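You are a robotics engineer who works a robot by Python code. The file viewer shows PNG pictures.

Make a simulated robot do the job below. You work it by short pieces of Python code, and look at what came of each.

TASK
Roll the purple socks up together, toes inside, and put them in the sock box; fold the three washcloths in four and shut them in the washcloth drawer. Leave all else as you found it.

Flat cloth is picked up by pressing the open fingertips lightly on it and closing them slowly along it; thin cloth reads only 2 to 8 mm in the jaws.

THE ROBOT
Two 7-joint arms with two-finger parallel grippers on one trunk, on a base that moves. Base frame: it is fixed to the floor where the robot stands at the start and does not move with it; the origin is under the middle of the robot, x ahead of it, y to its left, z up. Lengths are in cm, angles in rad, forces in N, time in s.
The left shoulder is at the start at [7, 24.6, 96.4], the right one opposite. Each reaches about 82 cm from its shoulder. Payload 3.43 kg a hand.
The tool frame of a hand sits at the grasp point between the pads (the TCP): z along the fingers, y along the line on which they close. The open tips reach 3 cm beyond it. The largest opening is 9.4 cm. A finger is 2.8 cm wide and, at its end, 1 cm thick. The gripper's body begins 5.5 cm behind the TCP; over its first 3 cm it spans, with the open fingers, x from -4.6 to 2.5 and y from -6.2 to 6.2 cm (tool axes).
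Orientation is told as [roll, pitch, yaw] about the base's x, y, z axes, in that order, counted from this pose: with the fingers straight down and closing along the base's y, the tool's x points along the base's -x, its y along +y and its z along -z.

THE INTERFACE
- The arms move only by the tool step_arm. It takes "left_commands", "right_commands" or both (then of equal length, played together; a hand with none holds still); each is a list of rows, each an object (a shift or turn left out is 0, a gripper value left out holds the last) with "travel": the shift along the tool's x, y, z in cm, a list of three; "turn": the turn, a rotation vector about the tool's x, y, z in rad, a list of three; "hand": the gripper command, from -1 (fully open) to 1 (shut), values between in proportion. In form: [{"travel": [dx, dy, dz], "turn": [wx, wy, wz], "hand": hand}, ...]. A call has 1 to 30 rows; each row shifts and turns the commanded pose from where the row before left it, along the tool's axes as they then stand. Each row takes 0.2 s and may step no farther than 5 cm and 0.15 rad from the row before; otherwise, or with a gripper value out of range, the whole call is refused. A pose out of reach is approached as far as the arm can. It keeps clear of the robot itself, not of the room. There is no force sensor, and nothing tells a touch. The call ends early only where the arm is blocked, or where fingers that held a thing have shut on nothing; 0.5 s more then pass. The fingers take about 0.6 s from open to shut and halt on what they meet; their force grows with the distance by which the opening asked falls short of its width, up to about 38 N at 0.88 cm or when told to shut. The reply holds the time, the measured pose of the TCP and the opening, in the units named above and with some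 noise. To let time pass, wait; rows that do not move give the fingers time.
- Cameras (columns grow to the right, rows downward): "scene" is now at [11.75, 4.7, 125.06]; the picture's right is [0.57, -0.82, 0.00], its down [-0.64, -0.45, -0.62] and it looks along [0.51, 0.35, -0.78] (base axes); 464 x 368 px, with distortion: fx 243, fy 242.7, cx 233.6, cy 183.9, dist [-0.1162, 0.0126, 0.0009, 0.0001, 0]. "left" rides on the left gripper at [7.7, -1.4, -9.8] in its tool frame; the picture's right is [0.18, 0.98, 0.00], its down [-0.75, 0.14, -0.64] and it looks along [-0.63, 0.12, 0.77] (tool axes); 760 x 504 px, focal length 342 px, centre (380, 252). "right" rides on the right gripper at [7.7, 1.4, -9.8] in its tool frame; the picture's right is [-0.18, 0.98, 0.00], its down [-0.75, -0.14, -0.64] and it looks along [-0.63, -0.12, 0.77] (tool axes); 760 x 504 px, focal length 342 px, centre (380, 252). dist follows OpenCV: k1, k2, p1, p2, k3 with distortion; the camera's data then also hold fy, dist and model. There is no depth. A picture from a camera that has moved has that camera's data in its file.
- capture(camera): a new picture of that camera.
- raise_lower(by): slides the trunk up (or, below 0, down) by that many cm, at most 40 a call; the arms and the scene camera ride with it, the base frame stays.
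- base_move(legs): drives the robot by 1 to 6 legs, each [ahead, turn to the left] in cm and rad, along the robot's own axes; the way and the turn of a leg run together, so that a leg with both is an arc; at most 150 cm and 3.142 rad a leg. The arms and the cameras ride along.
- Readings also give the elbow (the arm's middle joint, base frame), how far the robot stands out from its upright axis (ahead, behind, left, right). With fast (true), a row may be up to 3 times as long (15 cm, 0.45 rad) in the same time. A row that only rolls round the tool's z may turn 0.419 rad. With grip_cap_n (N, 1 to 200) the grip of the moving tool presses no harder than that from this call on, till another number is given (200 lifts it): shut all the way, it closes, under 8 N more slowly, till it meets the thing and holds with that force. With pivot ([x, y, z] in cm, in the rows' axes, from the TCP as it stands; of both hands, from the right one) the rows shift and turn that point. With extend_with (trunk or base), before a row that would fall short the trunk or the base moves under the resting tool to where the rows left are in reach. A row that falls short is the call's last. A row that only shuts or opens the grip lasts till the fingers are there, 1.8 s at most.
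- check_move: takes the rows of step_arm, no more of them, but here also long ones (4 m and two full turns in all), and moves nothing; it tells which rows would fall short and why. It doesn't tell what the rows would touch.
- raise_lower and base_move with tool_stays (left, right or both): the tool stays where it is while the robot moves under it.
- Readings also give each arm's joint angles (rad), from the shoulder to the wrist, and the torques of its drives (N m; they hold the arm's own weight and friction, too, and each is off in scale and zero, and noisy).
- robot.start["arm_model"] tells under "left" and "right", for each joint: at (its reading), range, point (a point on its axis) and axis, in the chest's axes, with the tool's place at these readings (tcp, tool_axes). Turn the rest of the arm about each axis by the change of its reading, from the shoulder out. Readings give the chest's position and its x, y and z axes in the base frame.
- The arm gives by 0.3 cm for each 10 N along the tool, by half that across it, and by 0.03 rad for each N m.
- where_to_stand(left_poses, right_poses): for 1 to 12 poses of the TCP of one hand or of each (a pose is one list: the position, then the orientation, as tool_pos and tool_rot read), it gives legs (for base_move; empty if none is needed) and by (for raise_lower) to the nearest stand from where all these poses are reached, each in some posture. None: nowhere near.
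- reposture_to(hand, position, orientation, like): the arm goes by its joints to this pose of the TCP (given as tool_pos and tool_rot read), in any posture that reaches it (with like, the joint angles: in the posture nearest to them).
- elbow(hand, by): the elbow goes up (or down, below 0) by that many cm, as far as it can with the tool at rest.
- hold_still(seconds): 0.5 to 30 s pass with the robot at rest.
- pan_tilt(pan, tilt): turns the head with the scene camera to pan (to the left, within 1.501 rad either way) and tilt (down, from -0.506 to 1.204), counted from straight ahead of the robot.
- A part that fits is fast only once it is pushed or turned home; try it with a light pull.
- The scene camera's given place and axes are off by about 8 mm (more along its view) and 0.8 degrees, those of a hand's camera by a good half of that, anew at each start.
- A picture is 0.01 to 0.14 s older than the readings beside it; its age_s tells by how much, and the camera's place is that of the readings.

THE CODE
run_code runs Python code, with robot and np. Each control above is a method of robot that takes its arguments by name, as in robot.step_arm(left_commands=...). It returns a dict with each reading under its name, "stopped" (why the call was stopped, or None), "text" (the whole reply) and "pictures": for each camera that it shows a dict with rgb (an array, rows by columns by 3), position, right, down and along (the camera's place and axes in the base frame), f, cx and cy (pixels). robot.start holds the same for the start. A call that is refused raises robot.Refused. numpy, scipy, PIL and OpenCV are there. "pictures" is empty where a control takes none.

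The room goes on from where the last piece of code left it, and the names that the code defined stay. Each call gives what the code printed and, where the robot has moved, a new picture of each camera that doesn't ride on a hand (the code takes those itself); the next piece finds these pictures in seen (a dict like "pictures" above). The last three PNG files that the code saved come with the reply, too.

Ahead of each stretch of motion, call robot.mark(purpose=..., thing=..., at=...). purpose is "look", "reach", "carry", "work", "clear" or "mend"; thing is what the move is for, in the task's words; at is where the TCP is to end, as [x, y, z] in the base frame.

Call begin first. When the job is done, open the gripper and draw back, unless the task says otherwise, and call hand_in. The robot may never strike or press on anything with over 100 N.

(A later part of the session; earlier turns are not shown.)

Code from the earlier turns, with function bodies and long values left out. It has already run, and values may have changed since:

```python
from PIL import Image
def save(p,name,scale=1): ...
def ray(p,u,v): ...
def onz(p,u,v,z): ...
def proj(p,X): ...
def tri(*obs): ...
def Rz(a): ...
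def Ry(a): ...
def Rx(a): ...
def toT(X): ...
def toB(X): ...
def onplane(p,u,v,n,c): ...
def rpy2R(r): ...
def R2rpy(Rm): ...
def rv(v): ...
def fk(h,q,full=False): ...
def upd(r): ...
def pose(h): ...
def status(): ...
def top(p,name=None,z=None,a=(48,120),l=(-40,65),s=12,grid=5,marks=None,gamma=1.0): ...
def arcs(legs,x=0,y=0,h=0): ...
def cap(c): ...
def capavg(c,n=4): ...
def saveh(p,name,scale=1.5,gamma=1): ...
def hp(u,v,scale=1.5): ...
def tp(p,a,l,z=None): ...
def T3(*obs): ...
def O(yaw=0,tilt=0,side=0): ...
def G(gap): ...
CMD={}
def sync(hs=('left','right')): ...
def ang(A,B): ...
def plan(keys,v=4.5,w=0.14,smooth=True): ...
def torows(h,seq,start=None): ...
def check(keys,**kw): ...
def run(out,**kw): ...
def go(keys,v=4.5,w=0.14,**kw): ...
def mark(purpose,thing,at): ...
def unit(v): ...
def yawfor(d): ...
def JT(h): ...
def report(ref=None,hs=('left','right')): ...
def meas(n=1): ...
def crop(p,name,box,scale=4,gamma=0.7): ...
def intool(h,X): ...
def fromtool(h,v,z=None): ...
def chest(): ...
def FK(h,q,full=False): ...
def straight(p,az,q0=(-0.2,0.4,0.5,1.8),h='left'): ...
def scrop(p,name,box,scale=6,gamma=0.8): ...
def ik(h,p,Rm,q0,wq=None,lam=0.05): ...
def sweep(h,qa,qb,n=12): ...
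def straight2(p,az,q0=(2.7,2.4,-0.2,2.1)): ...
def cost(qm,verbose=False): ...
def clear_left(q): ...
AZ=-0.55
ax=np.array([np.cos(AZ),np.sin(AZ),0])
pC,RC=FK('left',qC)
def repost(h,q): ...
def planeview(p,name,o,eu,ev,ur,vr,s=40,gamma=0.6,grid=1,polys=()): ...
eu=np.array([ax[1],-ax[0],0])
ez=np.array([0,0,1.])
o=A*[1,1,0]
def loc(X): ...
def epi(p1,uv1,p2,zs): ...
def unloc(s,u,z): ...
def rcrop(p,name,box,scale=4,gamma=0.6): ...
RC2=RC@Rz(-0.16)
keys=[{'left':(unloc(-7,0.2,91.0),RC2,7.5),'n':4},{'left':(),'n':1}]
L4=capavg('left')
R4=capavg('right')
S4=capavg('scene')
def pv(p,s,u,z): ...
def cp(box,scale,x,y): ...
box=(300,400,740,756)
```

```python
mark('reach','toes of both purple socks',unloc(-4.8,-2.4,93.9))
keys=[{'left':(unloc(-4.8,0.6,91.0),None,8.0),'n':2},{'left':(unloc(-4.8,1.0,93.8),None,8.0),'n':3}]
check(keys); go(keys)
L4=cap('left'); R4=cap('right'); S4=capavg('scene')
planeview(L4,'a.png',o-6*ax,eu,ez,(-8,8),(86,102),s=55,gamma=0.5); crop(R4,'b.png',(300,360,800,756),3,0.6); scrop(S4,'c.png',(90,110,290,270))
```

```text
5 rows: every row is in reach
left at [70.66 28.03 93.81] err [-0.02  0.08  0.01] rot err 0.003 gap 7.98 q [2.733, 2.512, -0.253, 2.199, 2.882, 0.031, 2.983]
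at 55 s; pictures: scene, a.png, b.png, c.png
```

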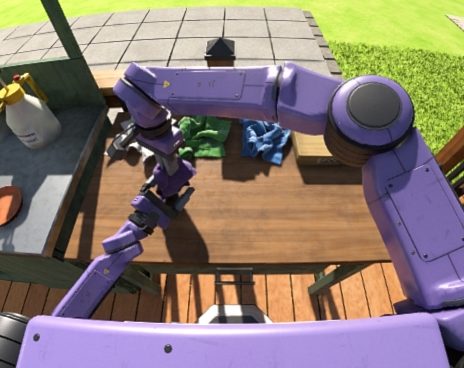

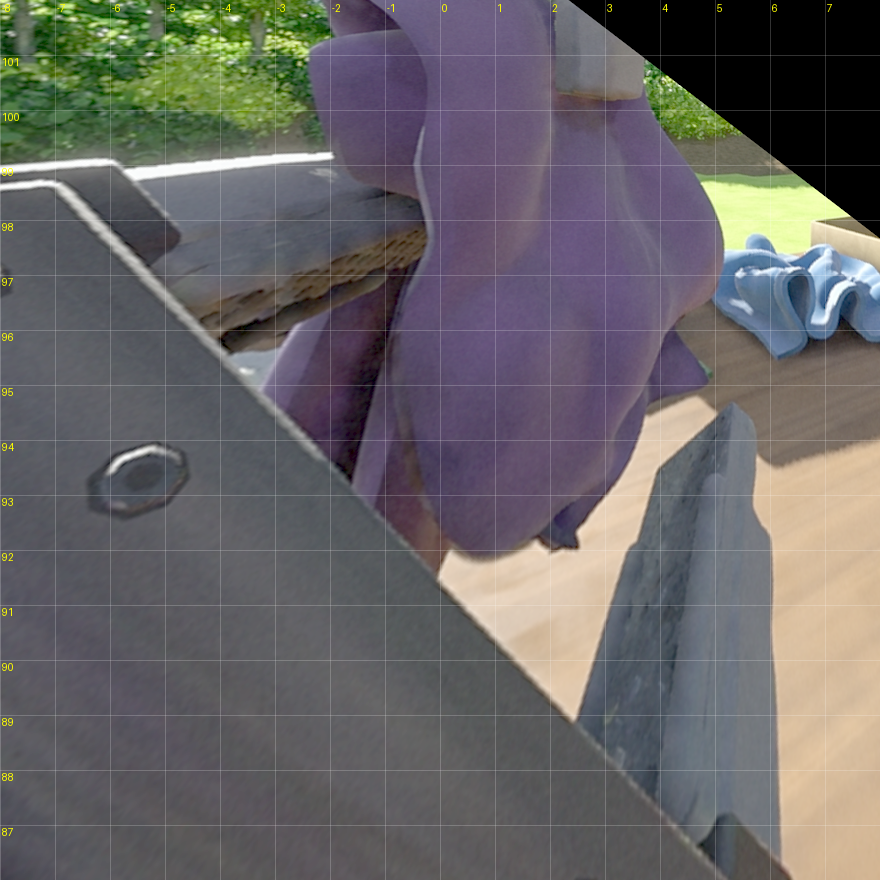

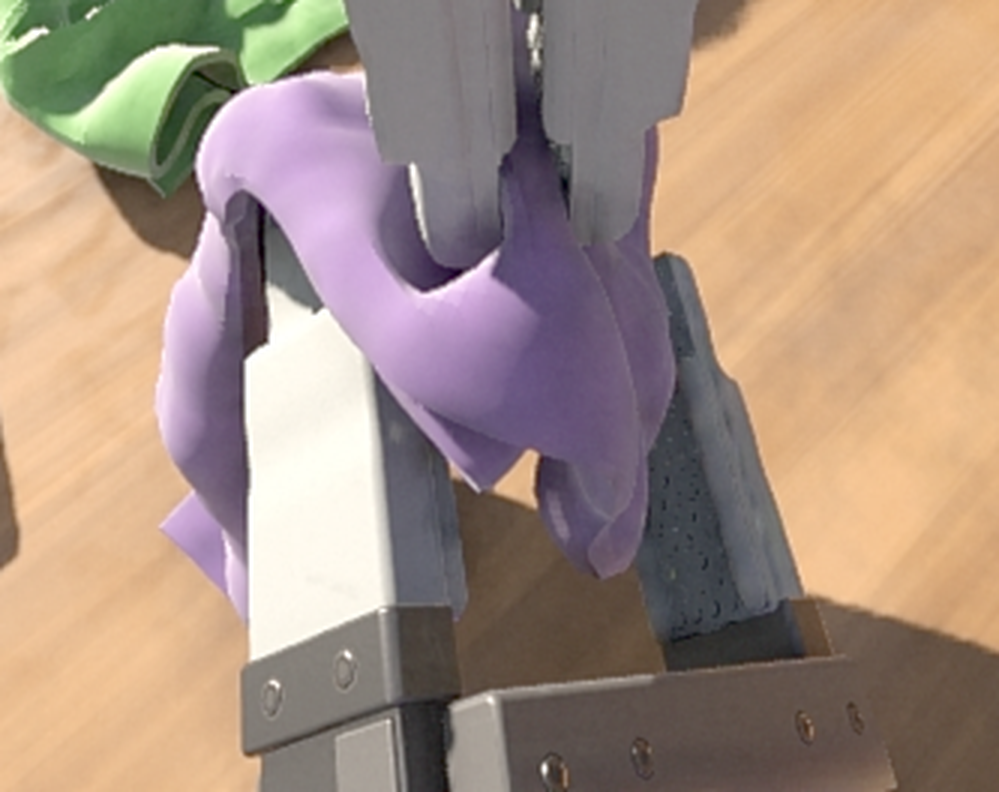

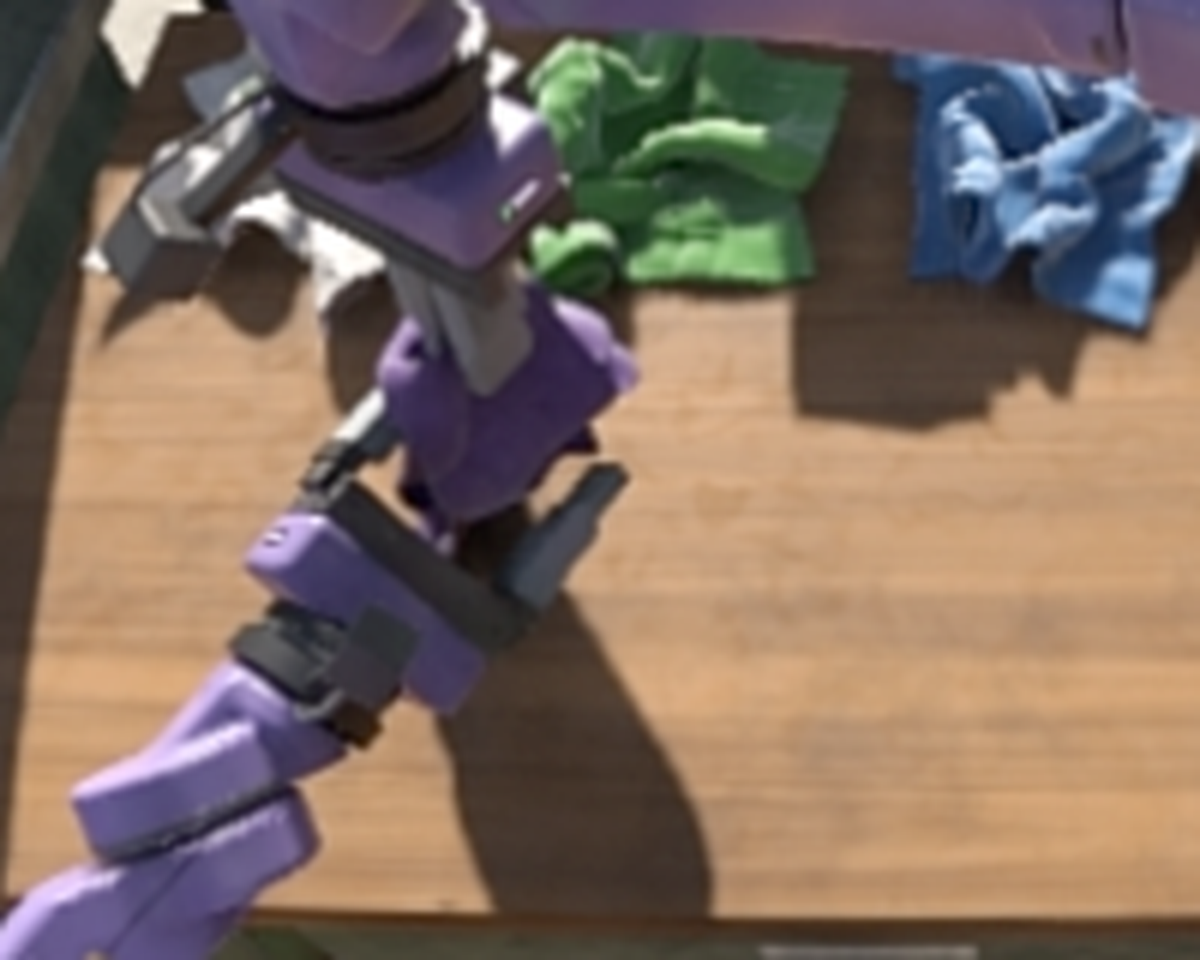

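```python
L4=cap('left'); R4=cap('right')
rcrop(L4,'a.png',(150,0,620,360),3,0.5); crop(R4,'b.png',(400,420,740,720),5,0.55)
box=(300,360,800,756)
for nm,l_,r_ in [('s2 low',(0.8,91.9),(600,577)),('tips',(2.3,92.1),(600,577))]:
    X,e=T3((L4,*pv(L4,-6,*l_)),(R4,*cp(box,3,*r_))); print(nm,loc(X),e)
X,e=T3((L4,*pv(L4,-6,4.85,95.1)),(S4,90+596/6,110+449/6)); print(loc(X),e)
X,e=T3((L4,*pv(L4,-6,5.1,97.3)),(S4,90+637/6,110+375/6)); print(loc(X),e)
```

```text
s2 low [-7.77  1.58 93.33] [0.21, 0.21]
tips [-7.43  2.09 92.9 ] [0.74, 0.74]
[-2.8   4.26 93.6 ] [0.31, 0.31]
[ 0.28  4.43 95.67] [0.21, 0.21]
at 55 s; pictures: a.png, b.png
```

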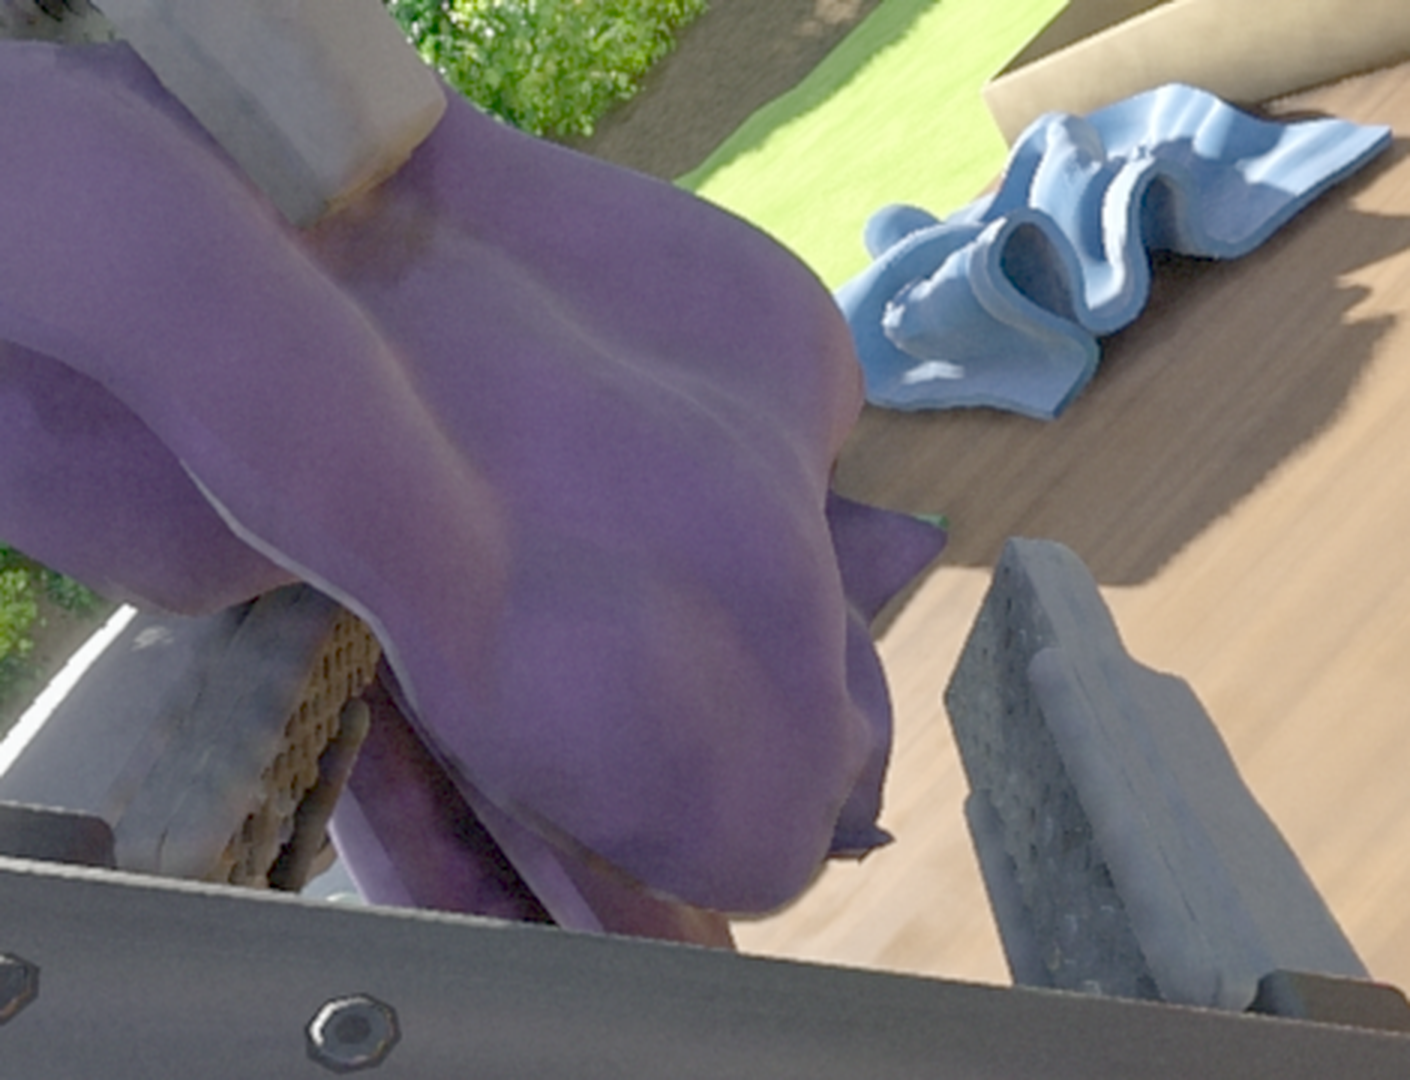

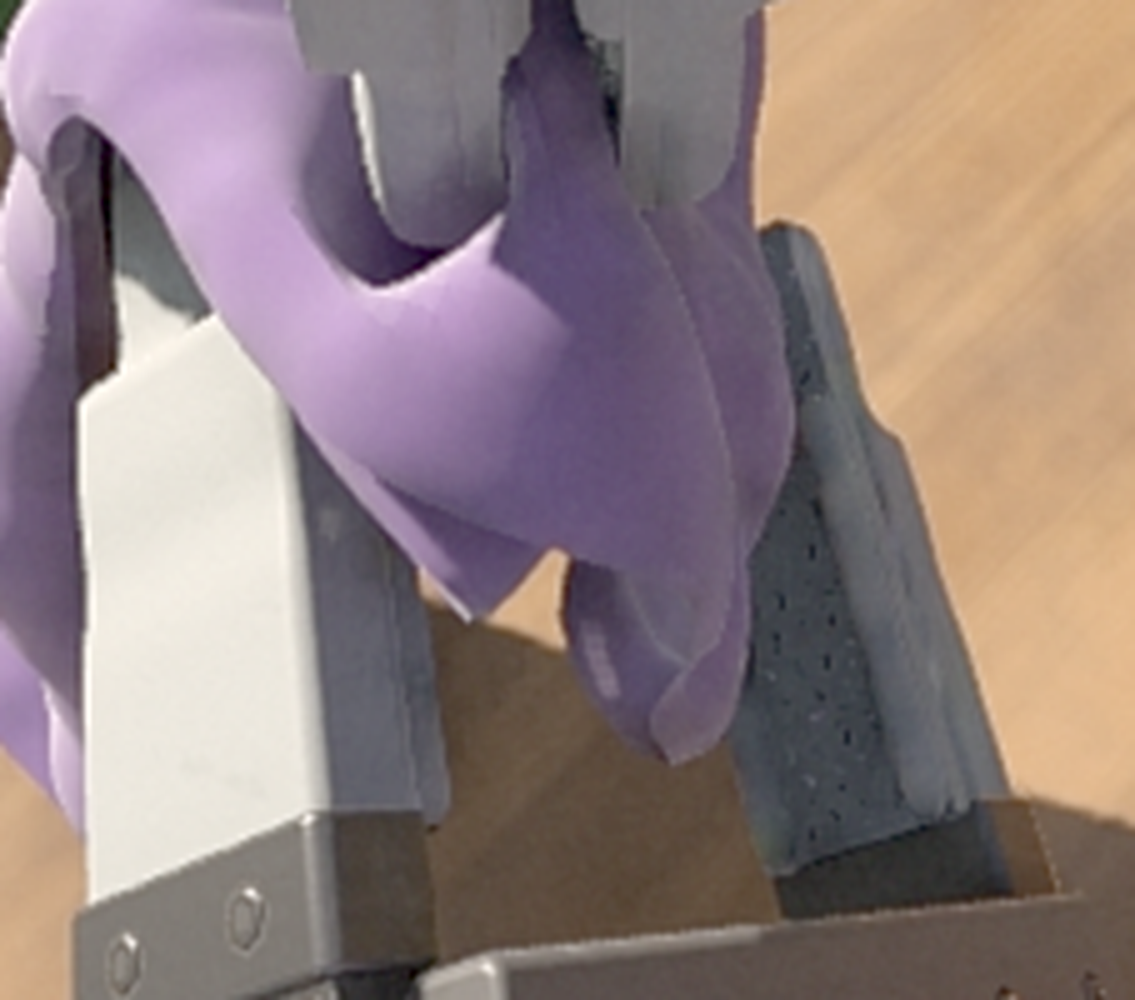

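```python
RC3=RC@Rz(-0.1)
keys=[{'left':(unloc(-4.8,0.9,94.7),None,6.6),'n':2},{'left':(unloc(-4.8,-0.6,94.7),RC3,0),'n':7},{'left':(),'n':1}]
check(keys); go(keys)
L4=cap('left'); R4=cap('right'); S4=capavg('scene')
rcrop(L4,'a.png',(150,0,620,360),3,0.5); crop(R4,'b.png',(300,360,800,756),3,0.6); scrop(S4,'c.png',(90,110,290,270))
```

```text
10 rows: every row is in reach
left at [71.5  29.4  94.69] err [-0.02  0.08 -0.01] rot err 0.003 gap 0.71 q [2.751, 2.461, -0.225, 2.199, 2.871, 0.035, 2.997]
at 58 s; pictures: scene, a.png, b.png, c.png
```

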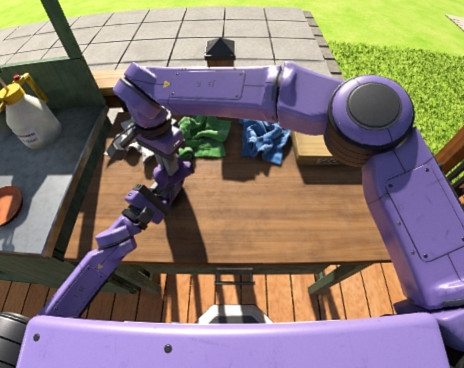

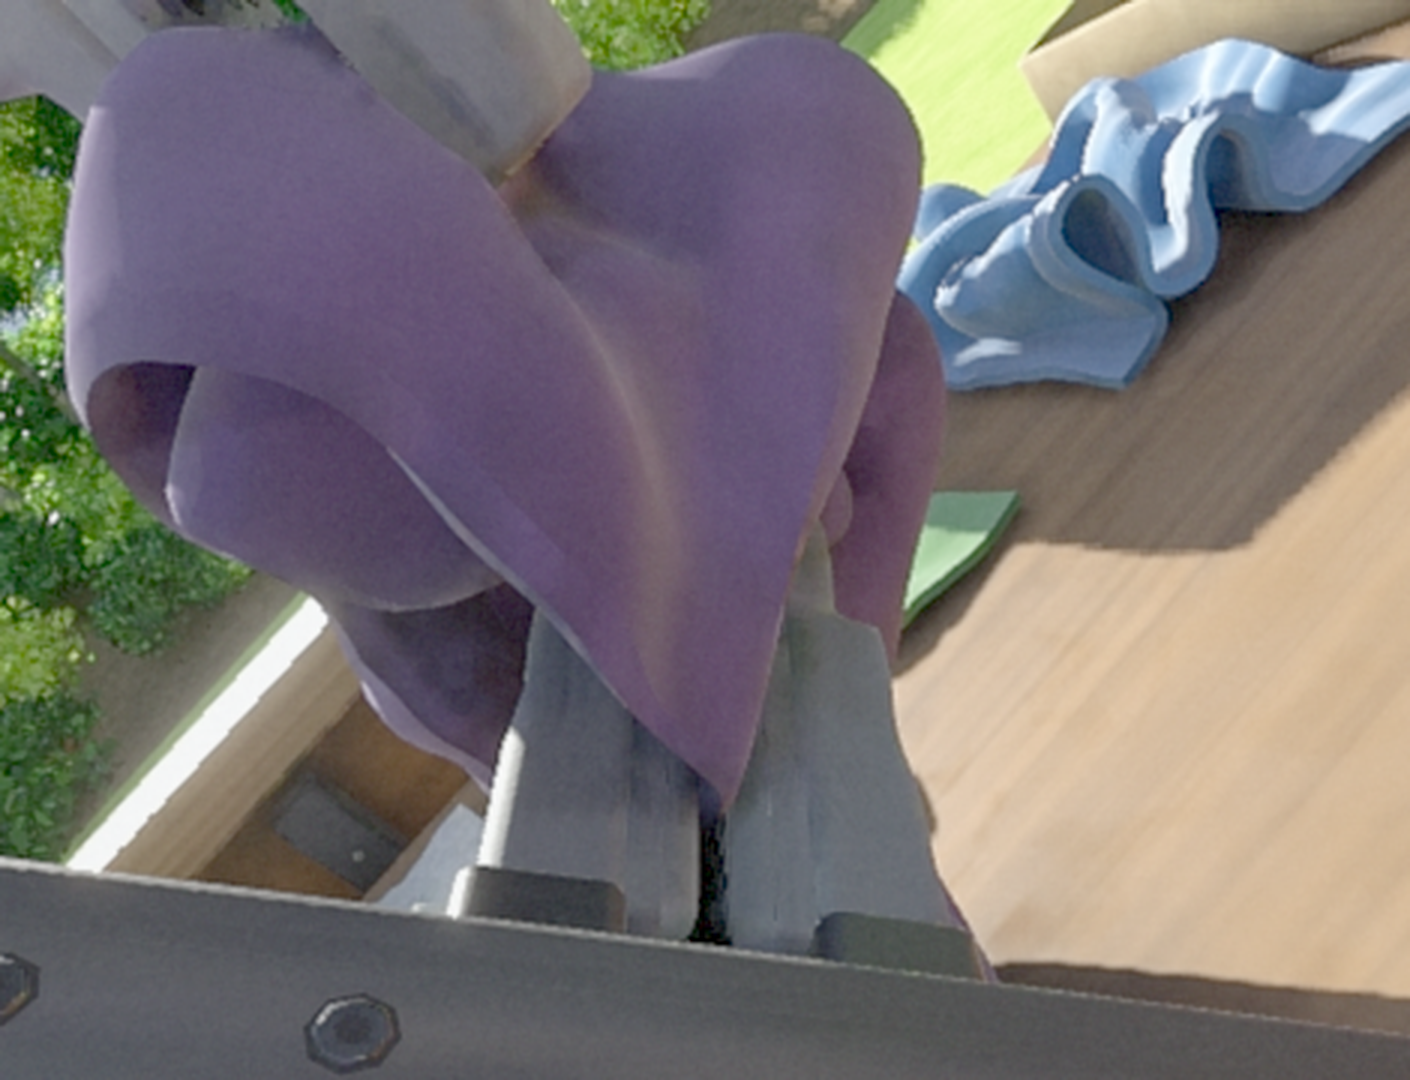

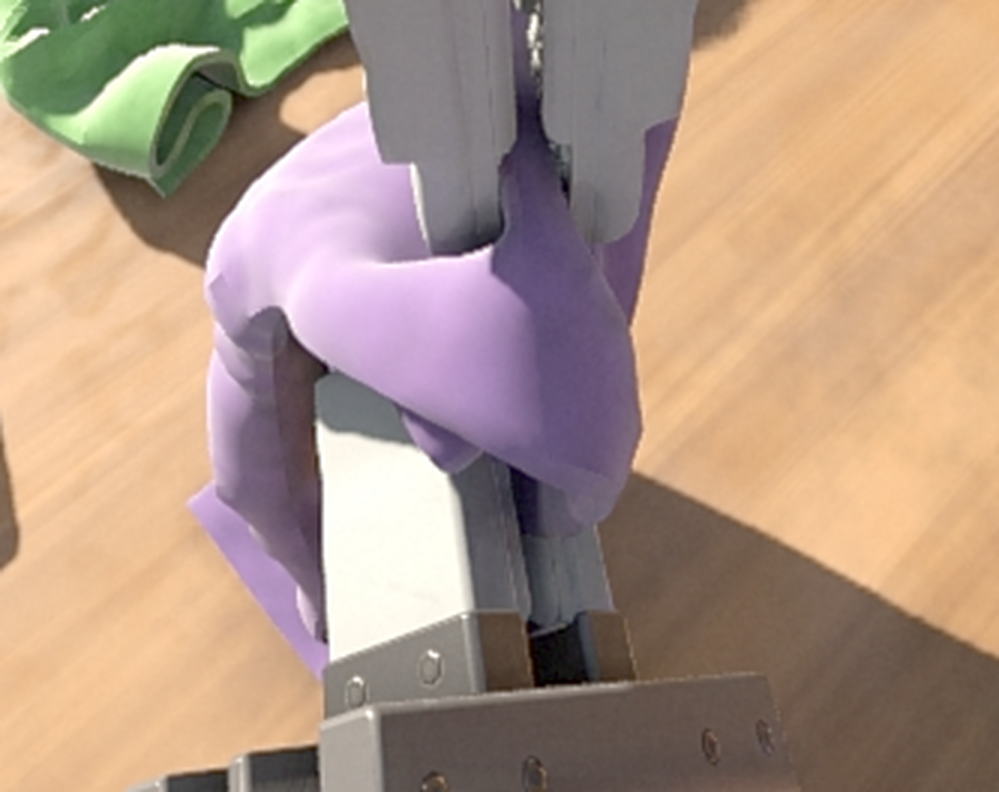

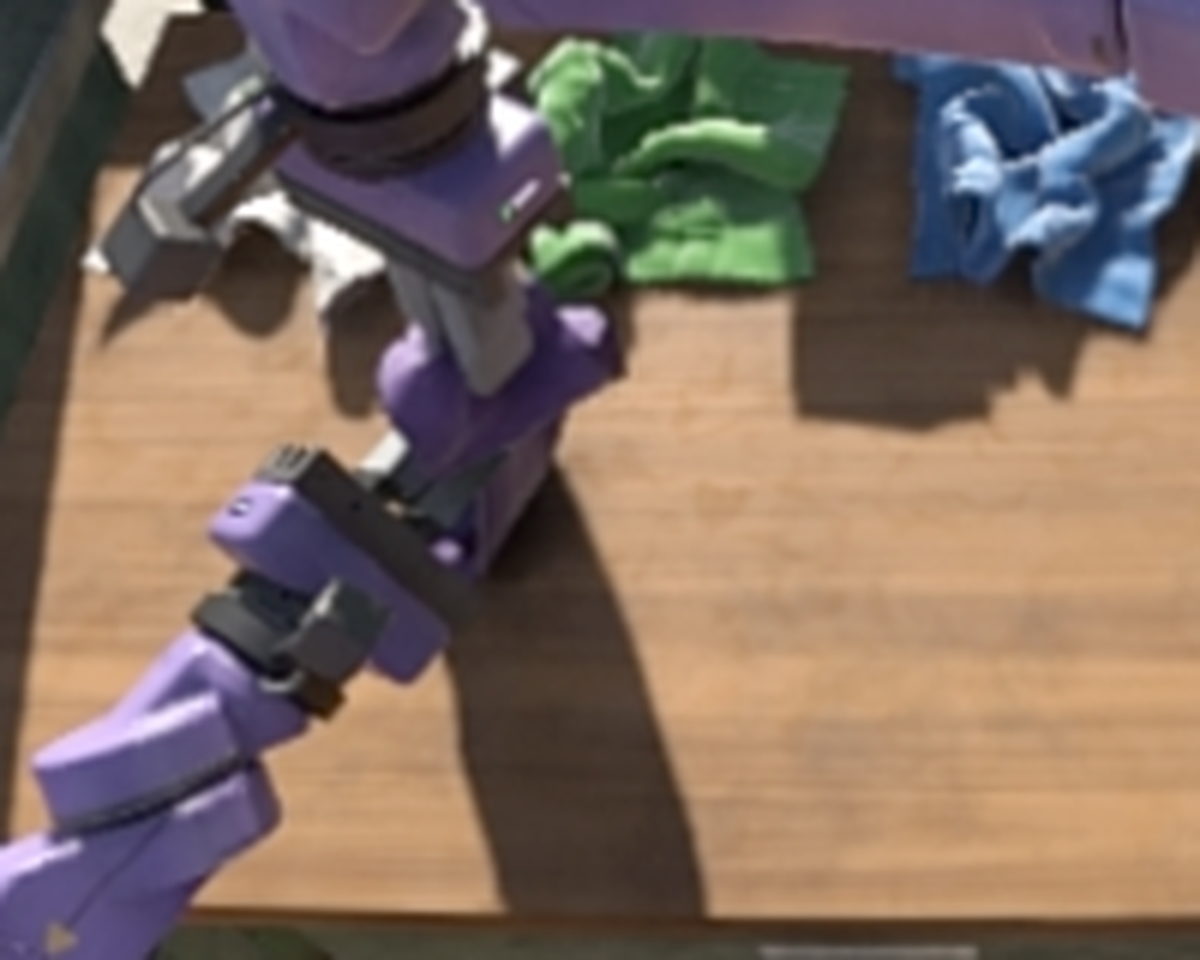

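```python
keys=[{'right':(unloc(-5.5,-1.8,103.4),),'n':2},{'right':(unloc(-6.5,-4.4,101.2),),'n':3}]
mark('work','both purple socks',unloc(-6.5,-4.4,101.2))
check(keys); go(keys)
L4=cap('left'); R4=cap('right'); S4=capavg('scene')
rcrop(L4,'a.png',(100,0,620,360),2,0.5); saveh(R4,'b.png',gamma=0.7); scrop(S4,'c.png',(90,110,290,270))
```

```text
5 rows: right hand would fall short: row 4 (row 4: the arm would meet the robot's body; short by 0.7 cm and 0.0 rad; no clear posture reaches the last pose from here; it does with the base 10.0 cm ahead and 0.0 to the left; it does with the tool turned by [0.227, 0.14, 0.0] rad about the base axes; with extend_with the robot looks for a place from which the rows are in reach)
right at [ 71.72  31.95 102.39] err [-0.34 -1.5   1.19] rot err 0.005 gap 0.87 q [1.84, -0.394, 1.278, 0.862, 1.482, 1.74, -1.932]
at 60 s; pictures: scene, a.png, b.png, c.png
```

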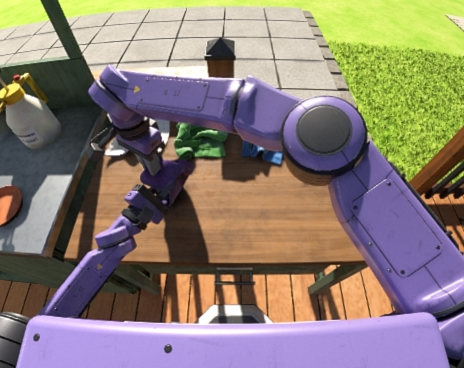

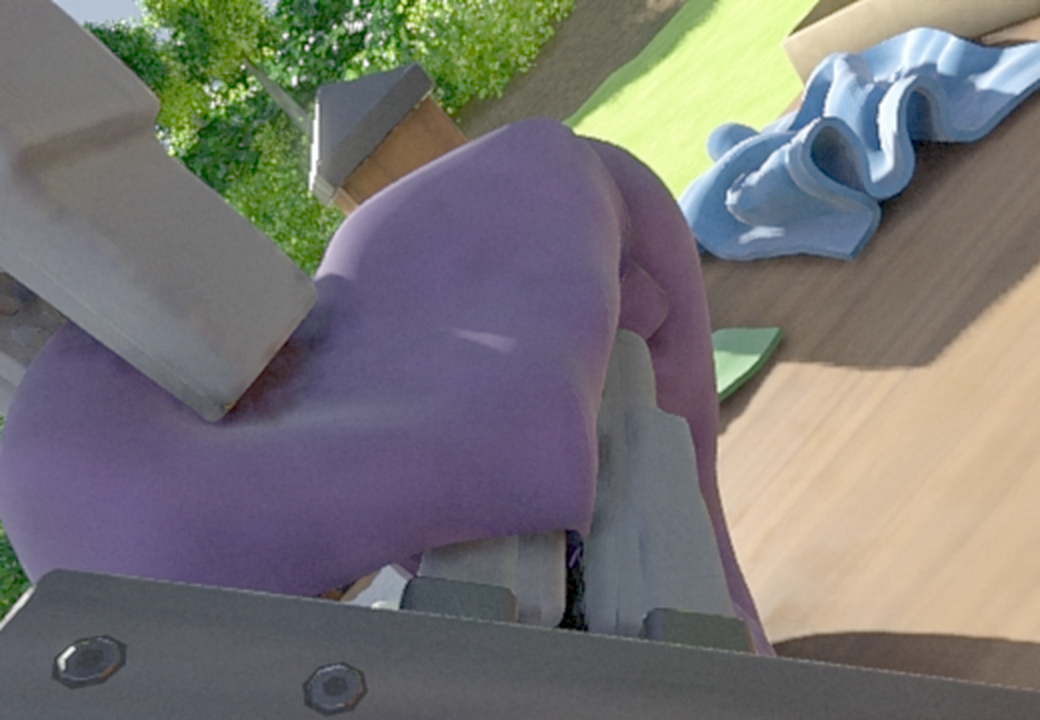

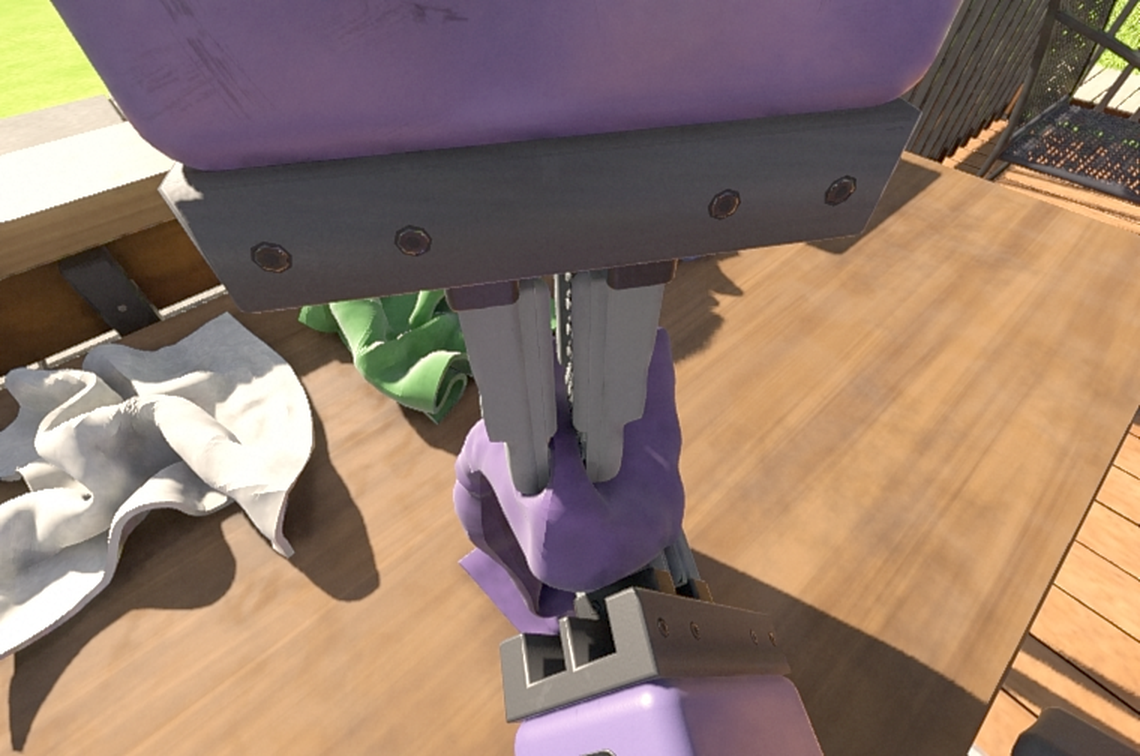

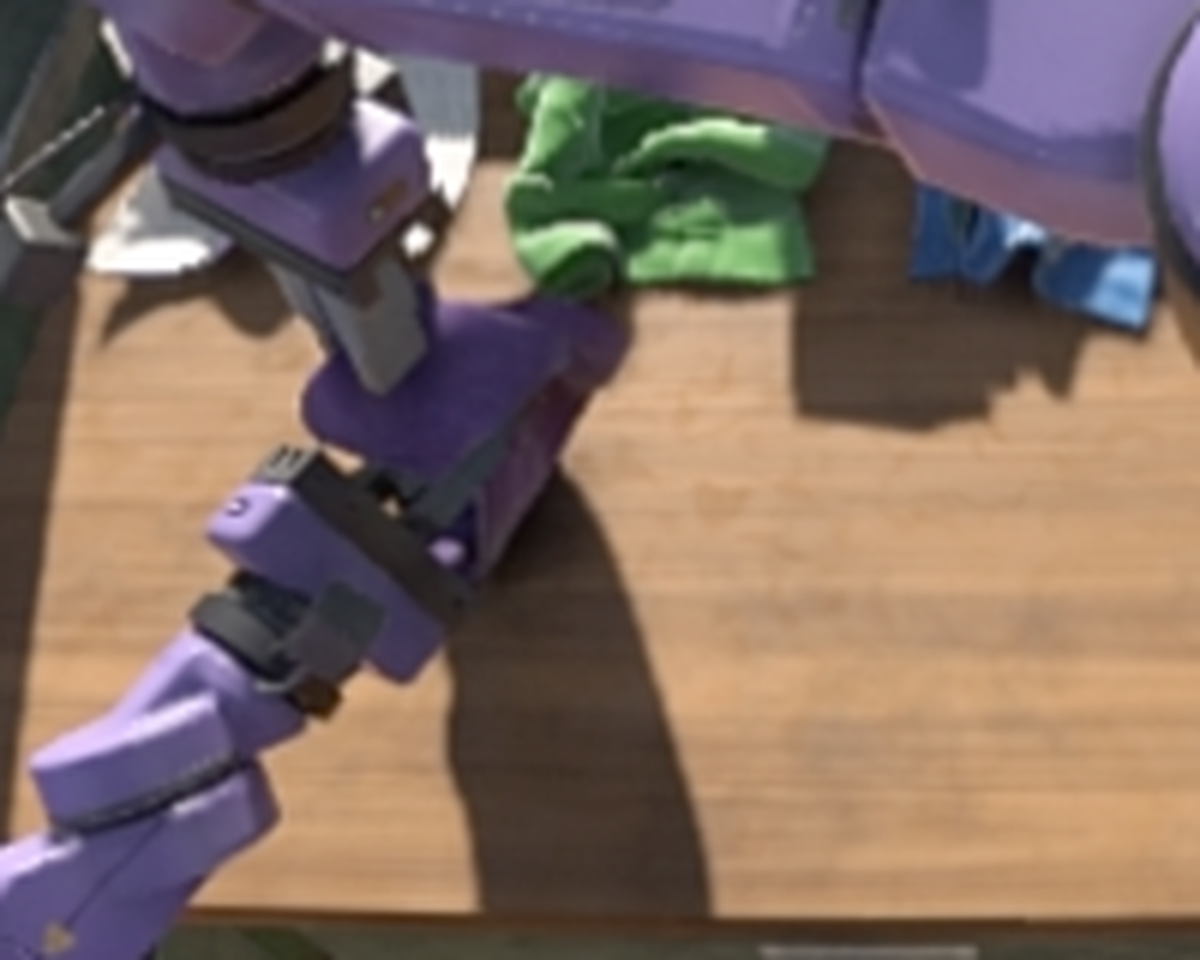

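```python
sync(('right',))
def ok(keys,**kw):
    out=plan(keys,**kw) if isinstance(keys,list) else keys
    n=len(next(iter(out.values())))
    if n>30:
        idx=sorted(set(np.linspace(0,n-1,30).round().astype(int))); out={h:[s[i] for i in idx] for h,s in out.items()}
    r=robot.check_move(**{h+'_commands':torows(h,s) for h,s in out.items()})
    good='every row is in reach' in r['text'] and 'short' not in r['text']
    if not good: print('CHECK:',r['text'])
    return good
def go(keys,v=4.5,w=0.14,**kw):
    out=plan(keys,v=v,w=w)
    if not ok(out): raise RuntimeError('not in reach; nothing moved')
    return run(out,**kw)
p0,R0_=CMD['right']; y0=R2rpy(R0_)[2]; print(loc(p0),y0)
keys=[{'right':(None,None,3.0),'n':2},{'right':(),'n':1},{'right':(p0+[0,0,4],None,3.5),'n':2},
      {'right':(unloc(2,1,108),R0_@Rz(1.2),6),'w':0.4},{'right':(unloc(6,0,104),R0_@Rz(np.pi+y0-AZ),8),'w':0.4}]
mark('clear','both purple socks',unloc(6,0,104))
try: go(keys)
except robot.Refused as e: print('refused',e)
L4=cap('left'); R4=cap('right'); S4=capavg('scene')
rcrop(L4,'a.png',(100,0,620,360),2,0.5); save(R4,'b.png',1.5); scrop(S4,'c.png',(90,110,290,270))
```

```text
[ -6.    -2.94 102.39] -0.5509999999999999
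refused row 6 steps farther than a row can; nothing moved
at 60 s; pictures: scene, a.png, b.png, c.png
```

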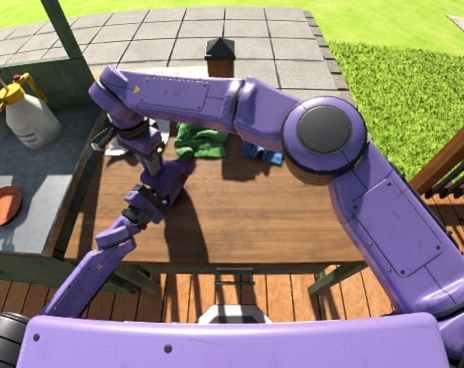

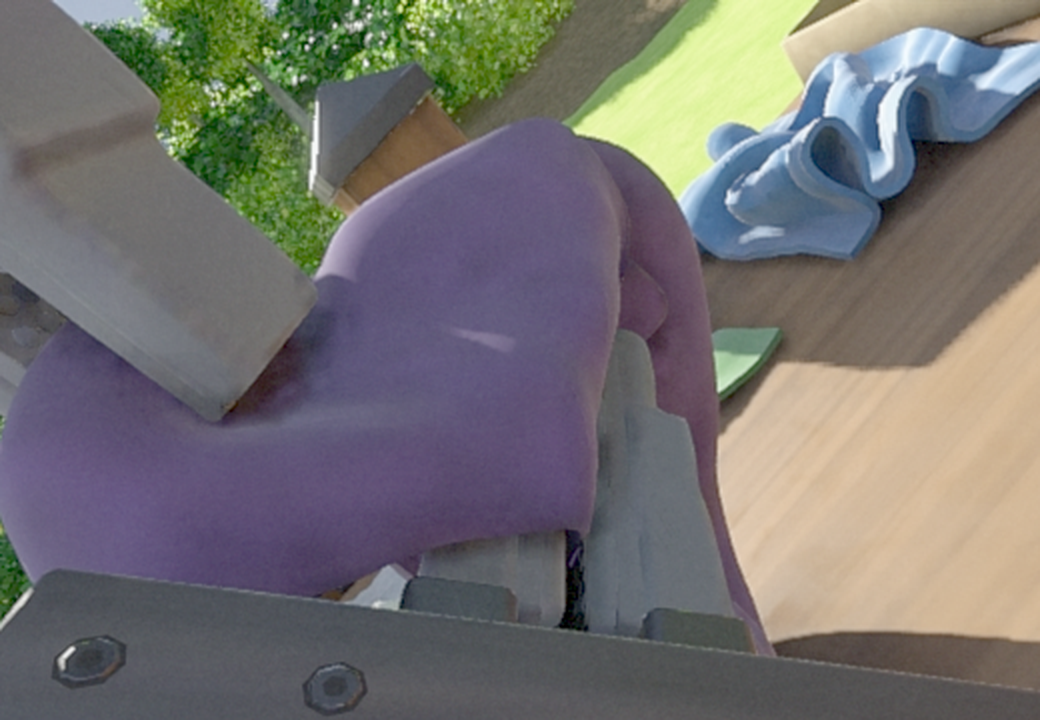

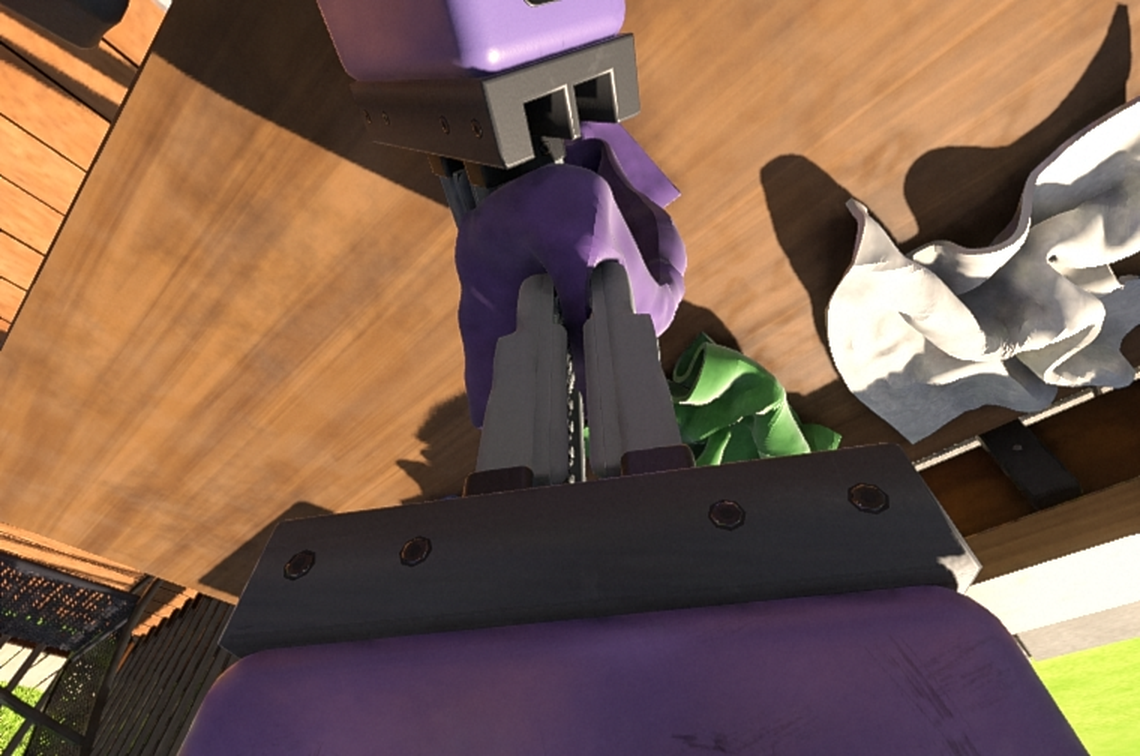

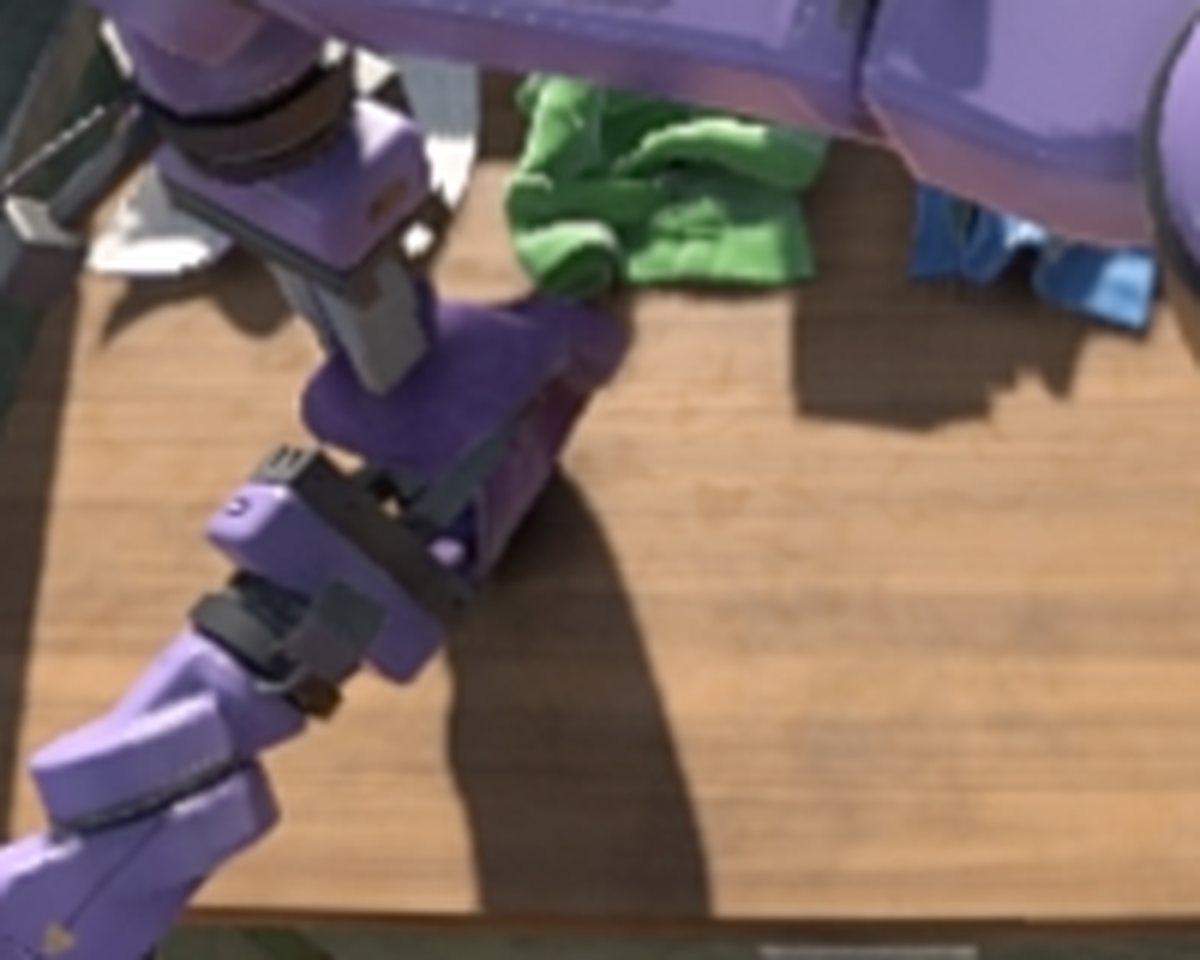

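```python
keys=[{'right':(None,None,3.0),'n':2},{'right':(),'n':1},{'right':(p0+[0,0,4],R0_@Rz(0.15),3.5),'n':2},
      {'right':(unloc(2,1,108),R0_@Rz(1.5),6)},{'right':(unloc(7,0,103),R0_@Rz(np.pi+y0-AZ),8)}]
go(keys,w=0.148)
L4=cap('left'); R4=cap('right'); S4=capavg('scene')
rcrop(L4,'a.png',(100,0,620,360),2,0.5); saveh(R4,'b.png',gamma=0.7); scrop(S4,'c.png',(90,110,290,270))
```

```text
right at [ 81.32  22.73 102.97] err [ 0.05  0.09 -0.03] rot err 0.010 gap 8.03 q [1.723, -0.211, 1.405, 0.749, 1.222, 1.874, 0.895]
at 67 s; pictures: scene, a.png, b.png, c.png
```

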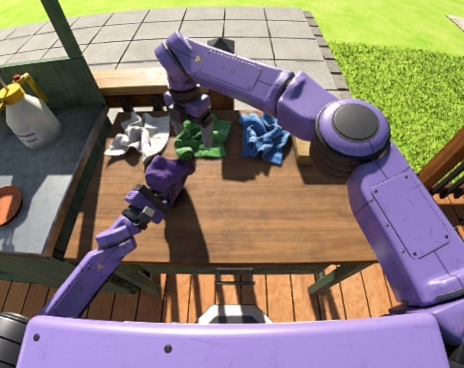

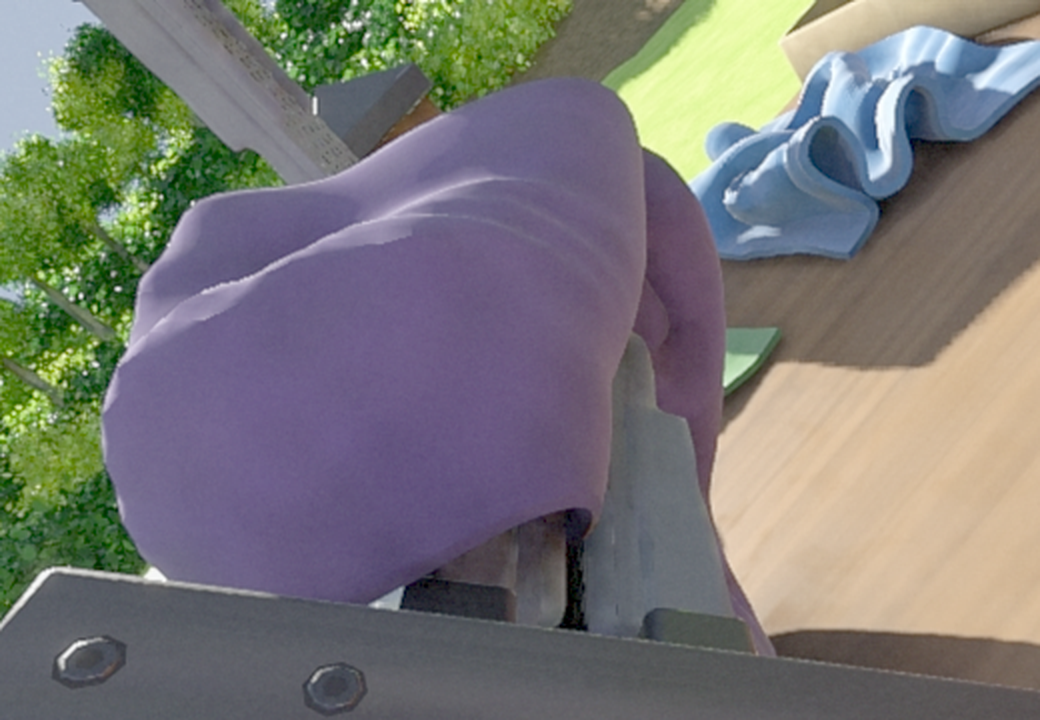

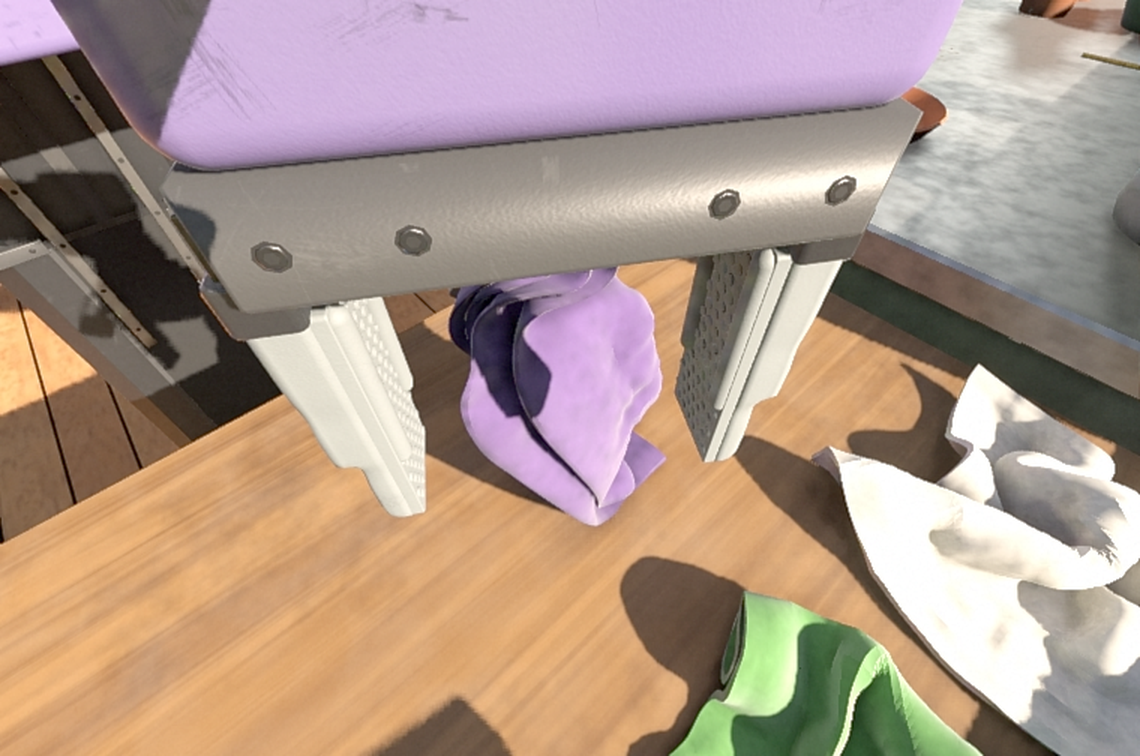

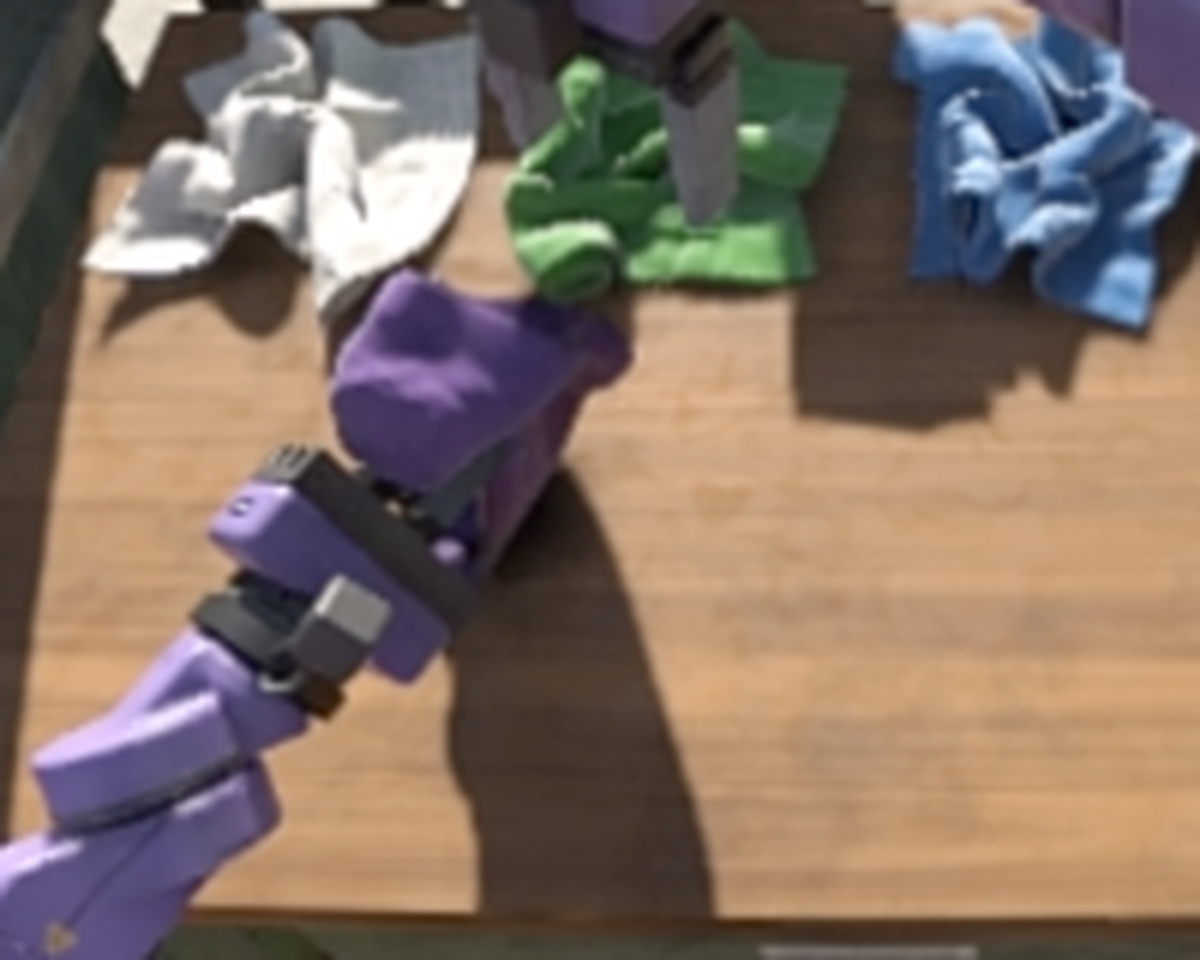

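```python
for p,az in (([62,12,92],-0.9),([62,12,92],-1.0),([64,12,92],-0.9),([64,12,92],-0.95),([63,10,92],-0.95),([63,10,94],-0.95),([66,16,92],-0.82)):
    print(p,az,*straight2(p,az,(2.85,2.45,-0.5,2.2)))
```

```text
[62, 12, 92] -0.9 [ 2.93  2.52 -0.74  2.19] {'res': np.float64(0.0), 'pitch': 1.3, 'elbow': array([28.72, 52.61, 93.7 ]), 'sum_xup': np.float64(0.281)}
[62, 12, 92] -1.0 [ 2.97  2.41 -0.79  2.24] {'res': np.float64(2.6352), 'pitch': -0.4, 'elbow': array([29.83, 55.07, 95.28]), 'sum_xup': np.float64(0.345)}
[64, 12, 92] -0.9 [ 2.97  2.53 -0.74  2.16] {'res': np.float64(0.3348), 'pitch': 1.5, 'elbow': array([29.62, 52.36, 93.45]), 'sum_xup': np.float64(0.304)}
[64, 12, 92] -0.95 [ 2.97  2.48 -0.76  2.19] {'res': np.float64(2.6788), 'pitch': 0.8, 'elbow': array([29.72, 53.58, 94.22]), 'sum_xup': np.float64(0.326)}
[63, 10, 92] -0.95 [ 2.97  2.55 -0.79  2.17] {'res': np.float64(1.6564), 'pitch': 1.9, 'elbow': array([29.46, 51.81, 93.14]), 'sum_xup': np.float64(0.266)}
[63, 10, 94] -0.95 [ 2.97  2.55 -0.78  2.2 ] {'res': np.float64(1.5986), 'pitch': 4.1, 'elbow': array([29.49, 51.84, 93.16]), 'sum_xup': np.float64(0.273)}
[66, 16, 92] -0.82 [ 2.94  2.49 -0.64  2.17] {'res': np.float64(0.0), 'pitch': 0.5, 'elbow': array([29.41, 53.62, 94.28]), 'sum_xup': np.float64(0.371)}
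at 67 s; pictures: none, as the robot has not moved
```

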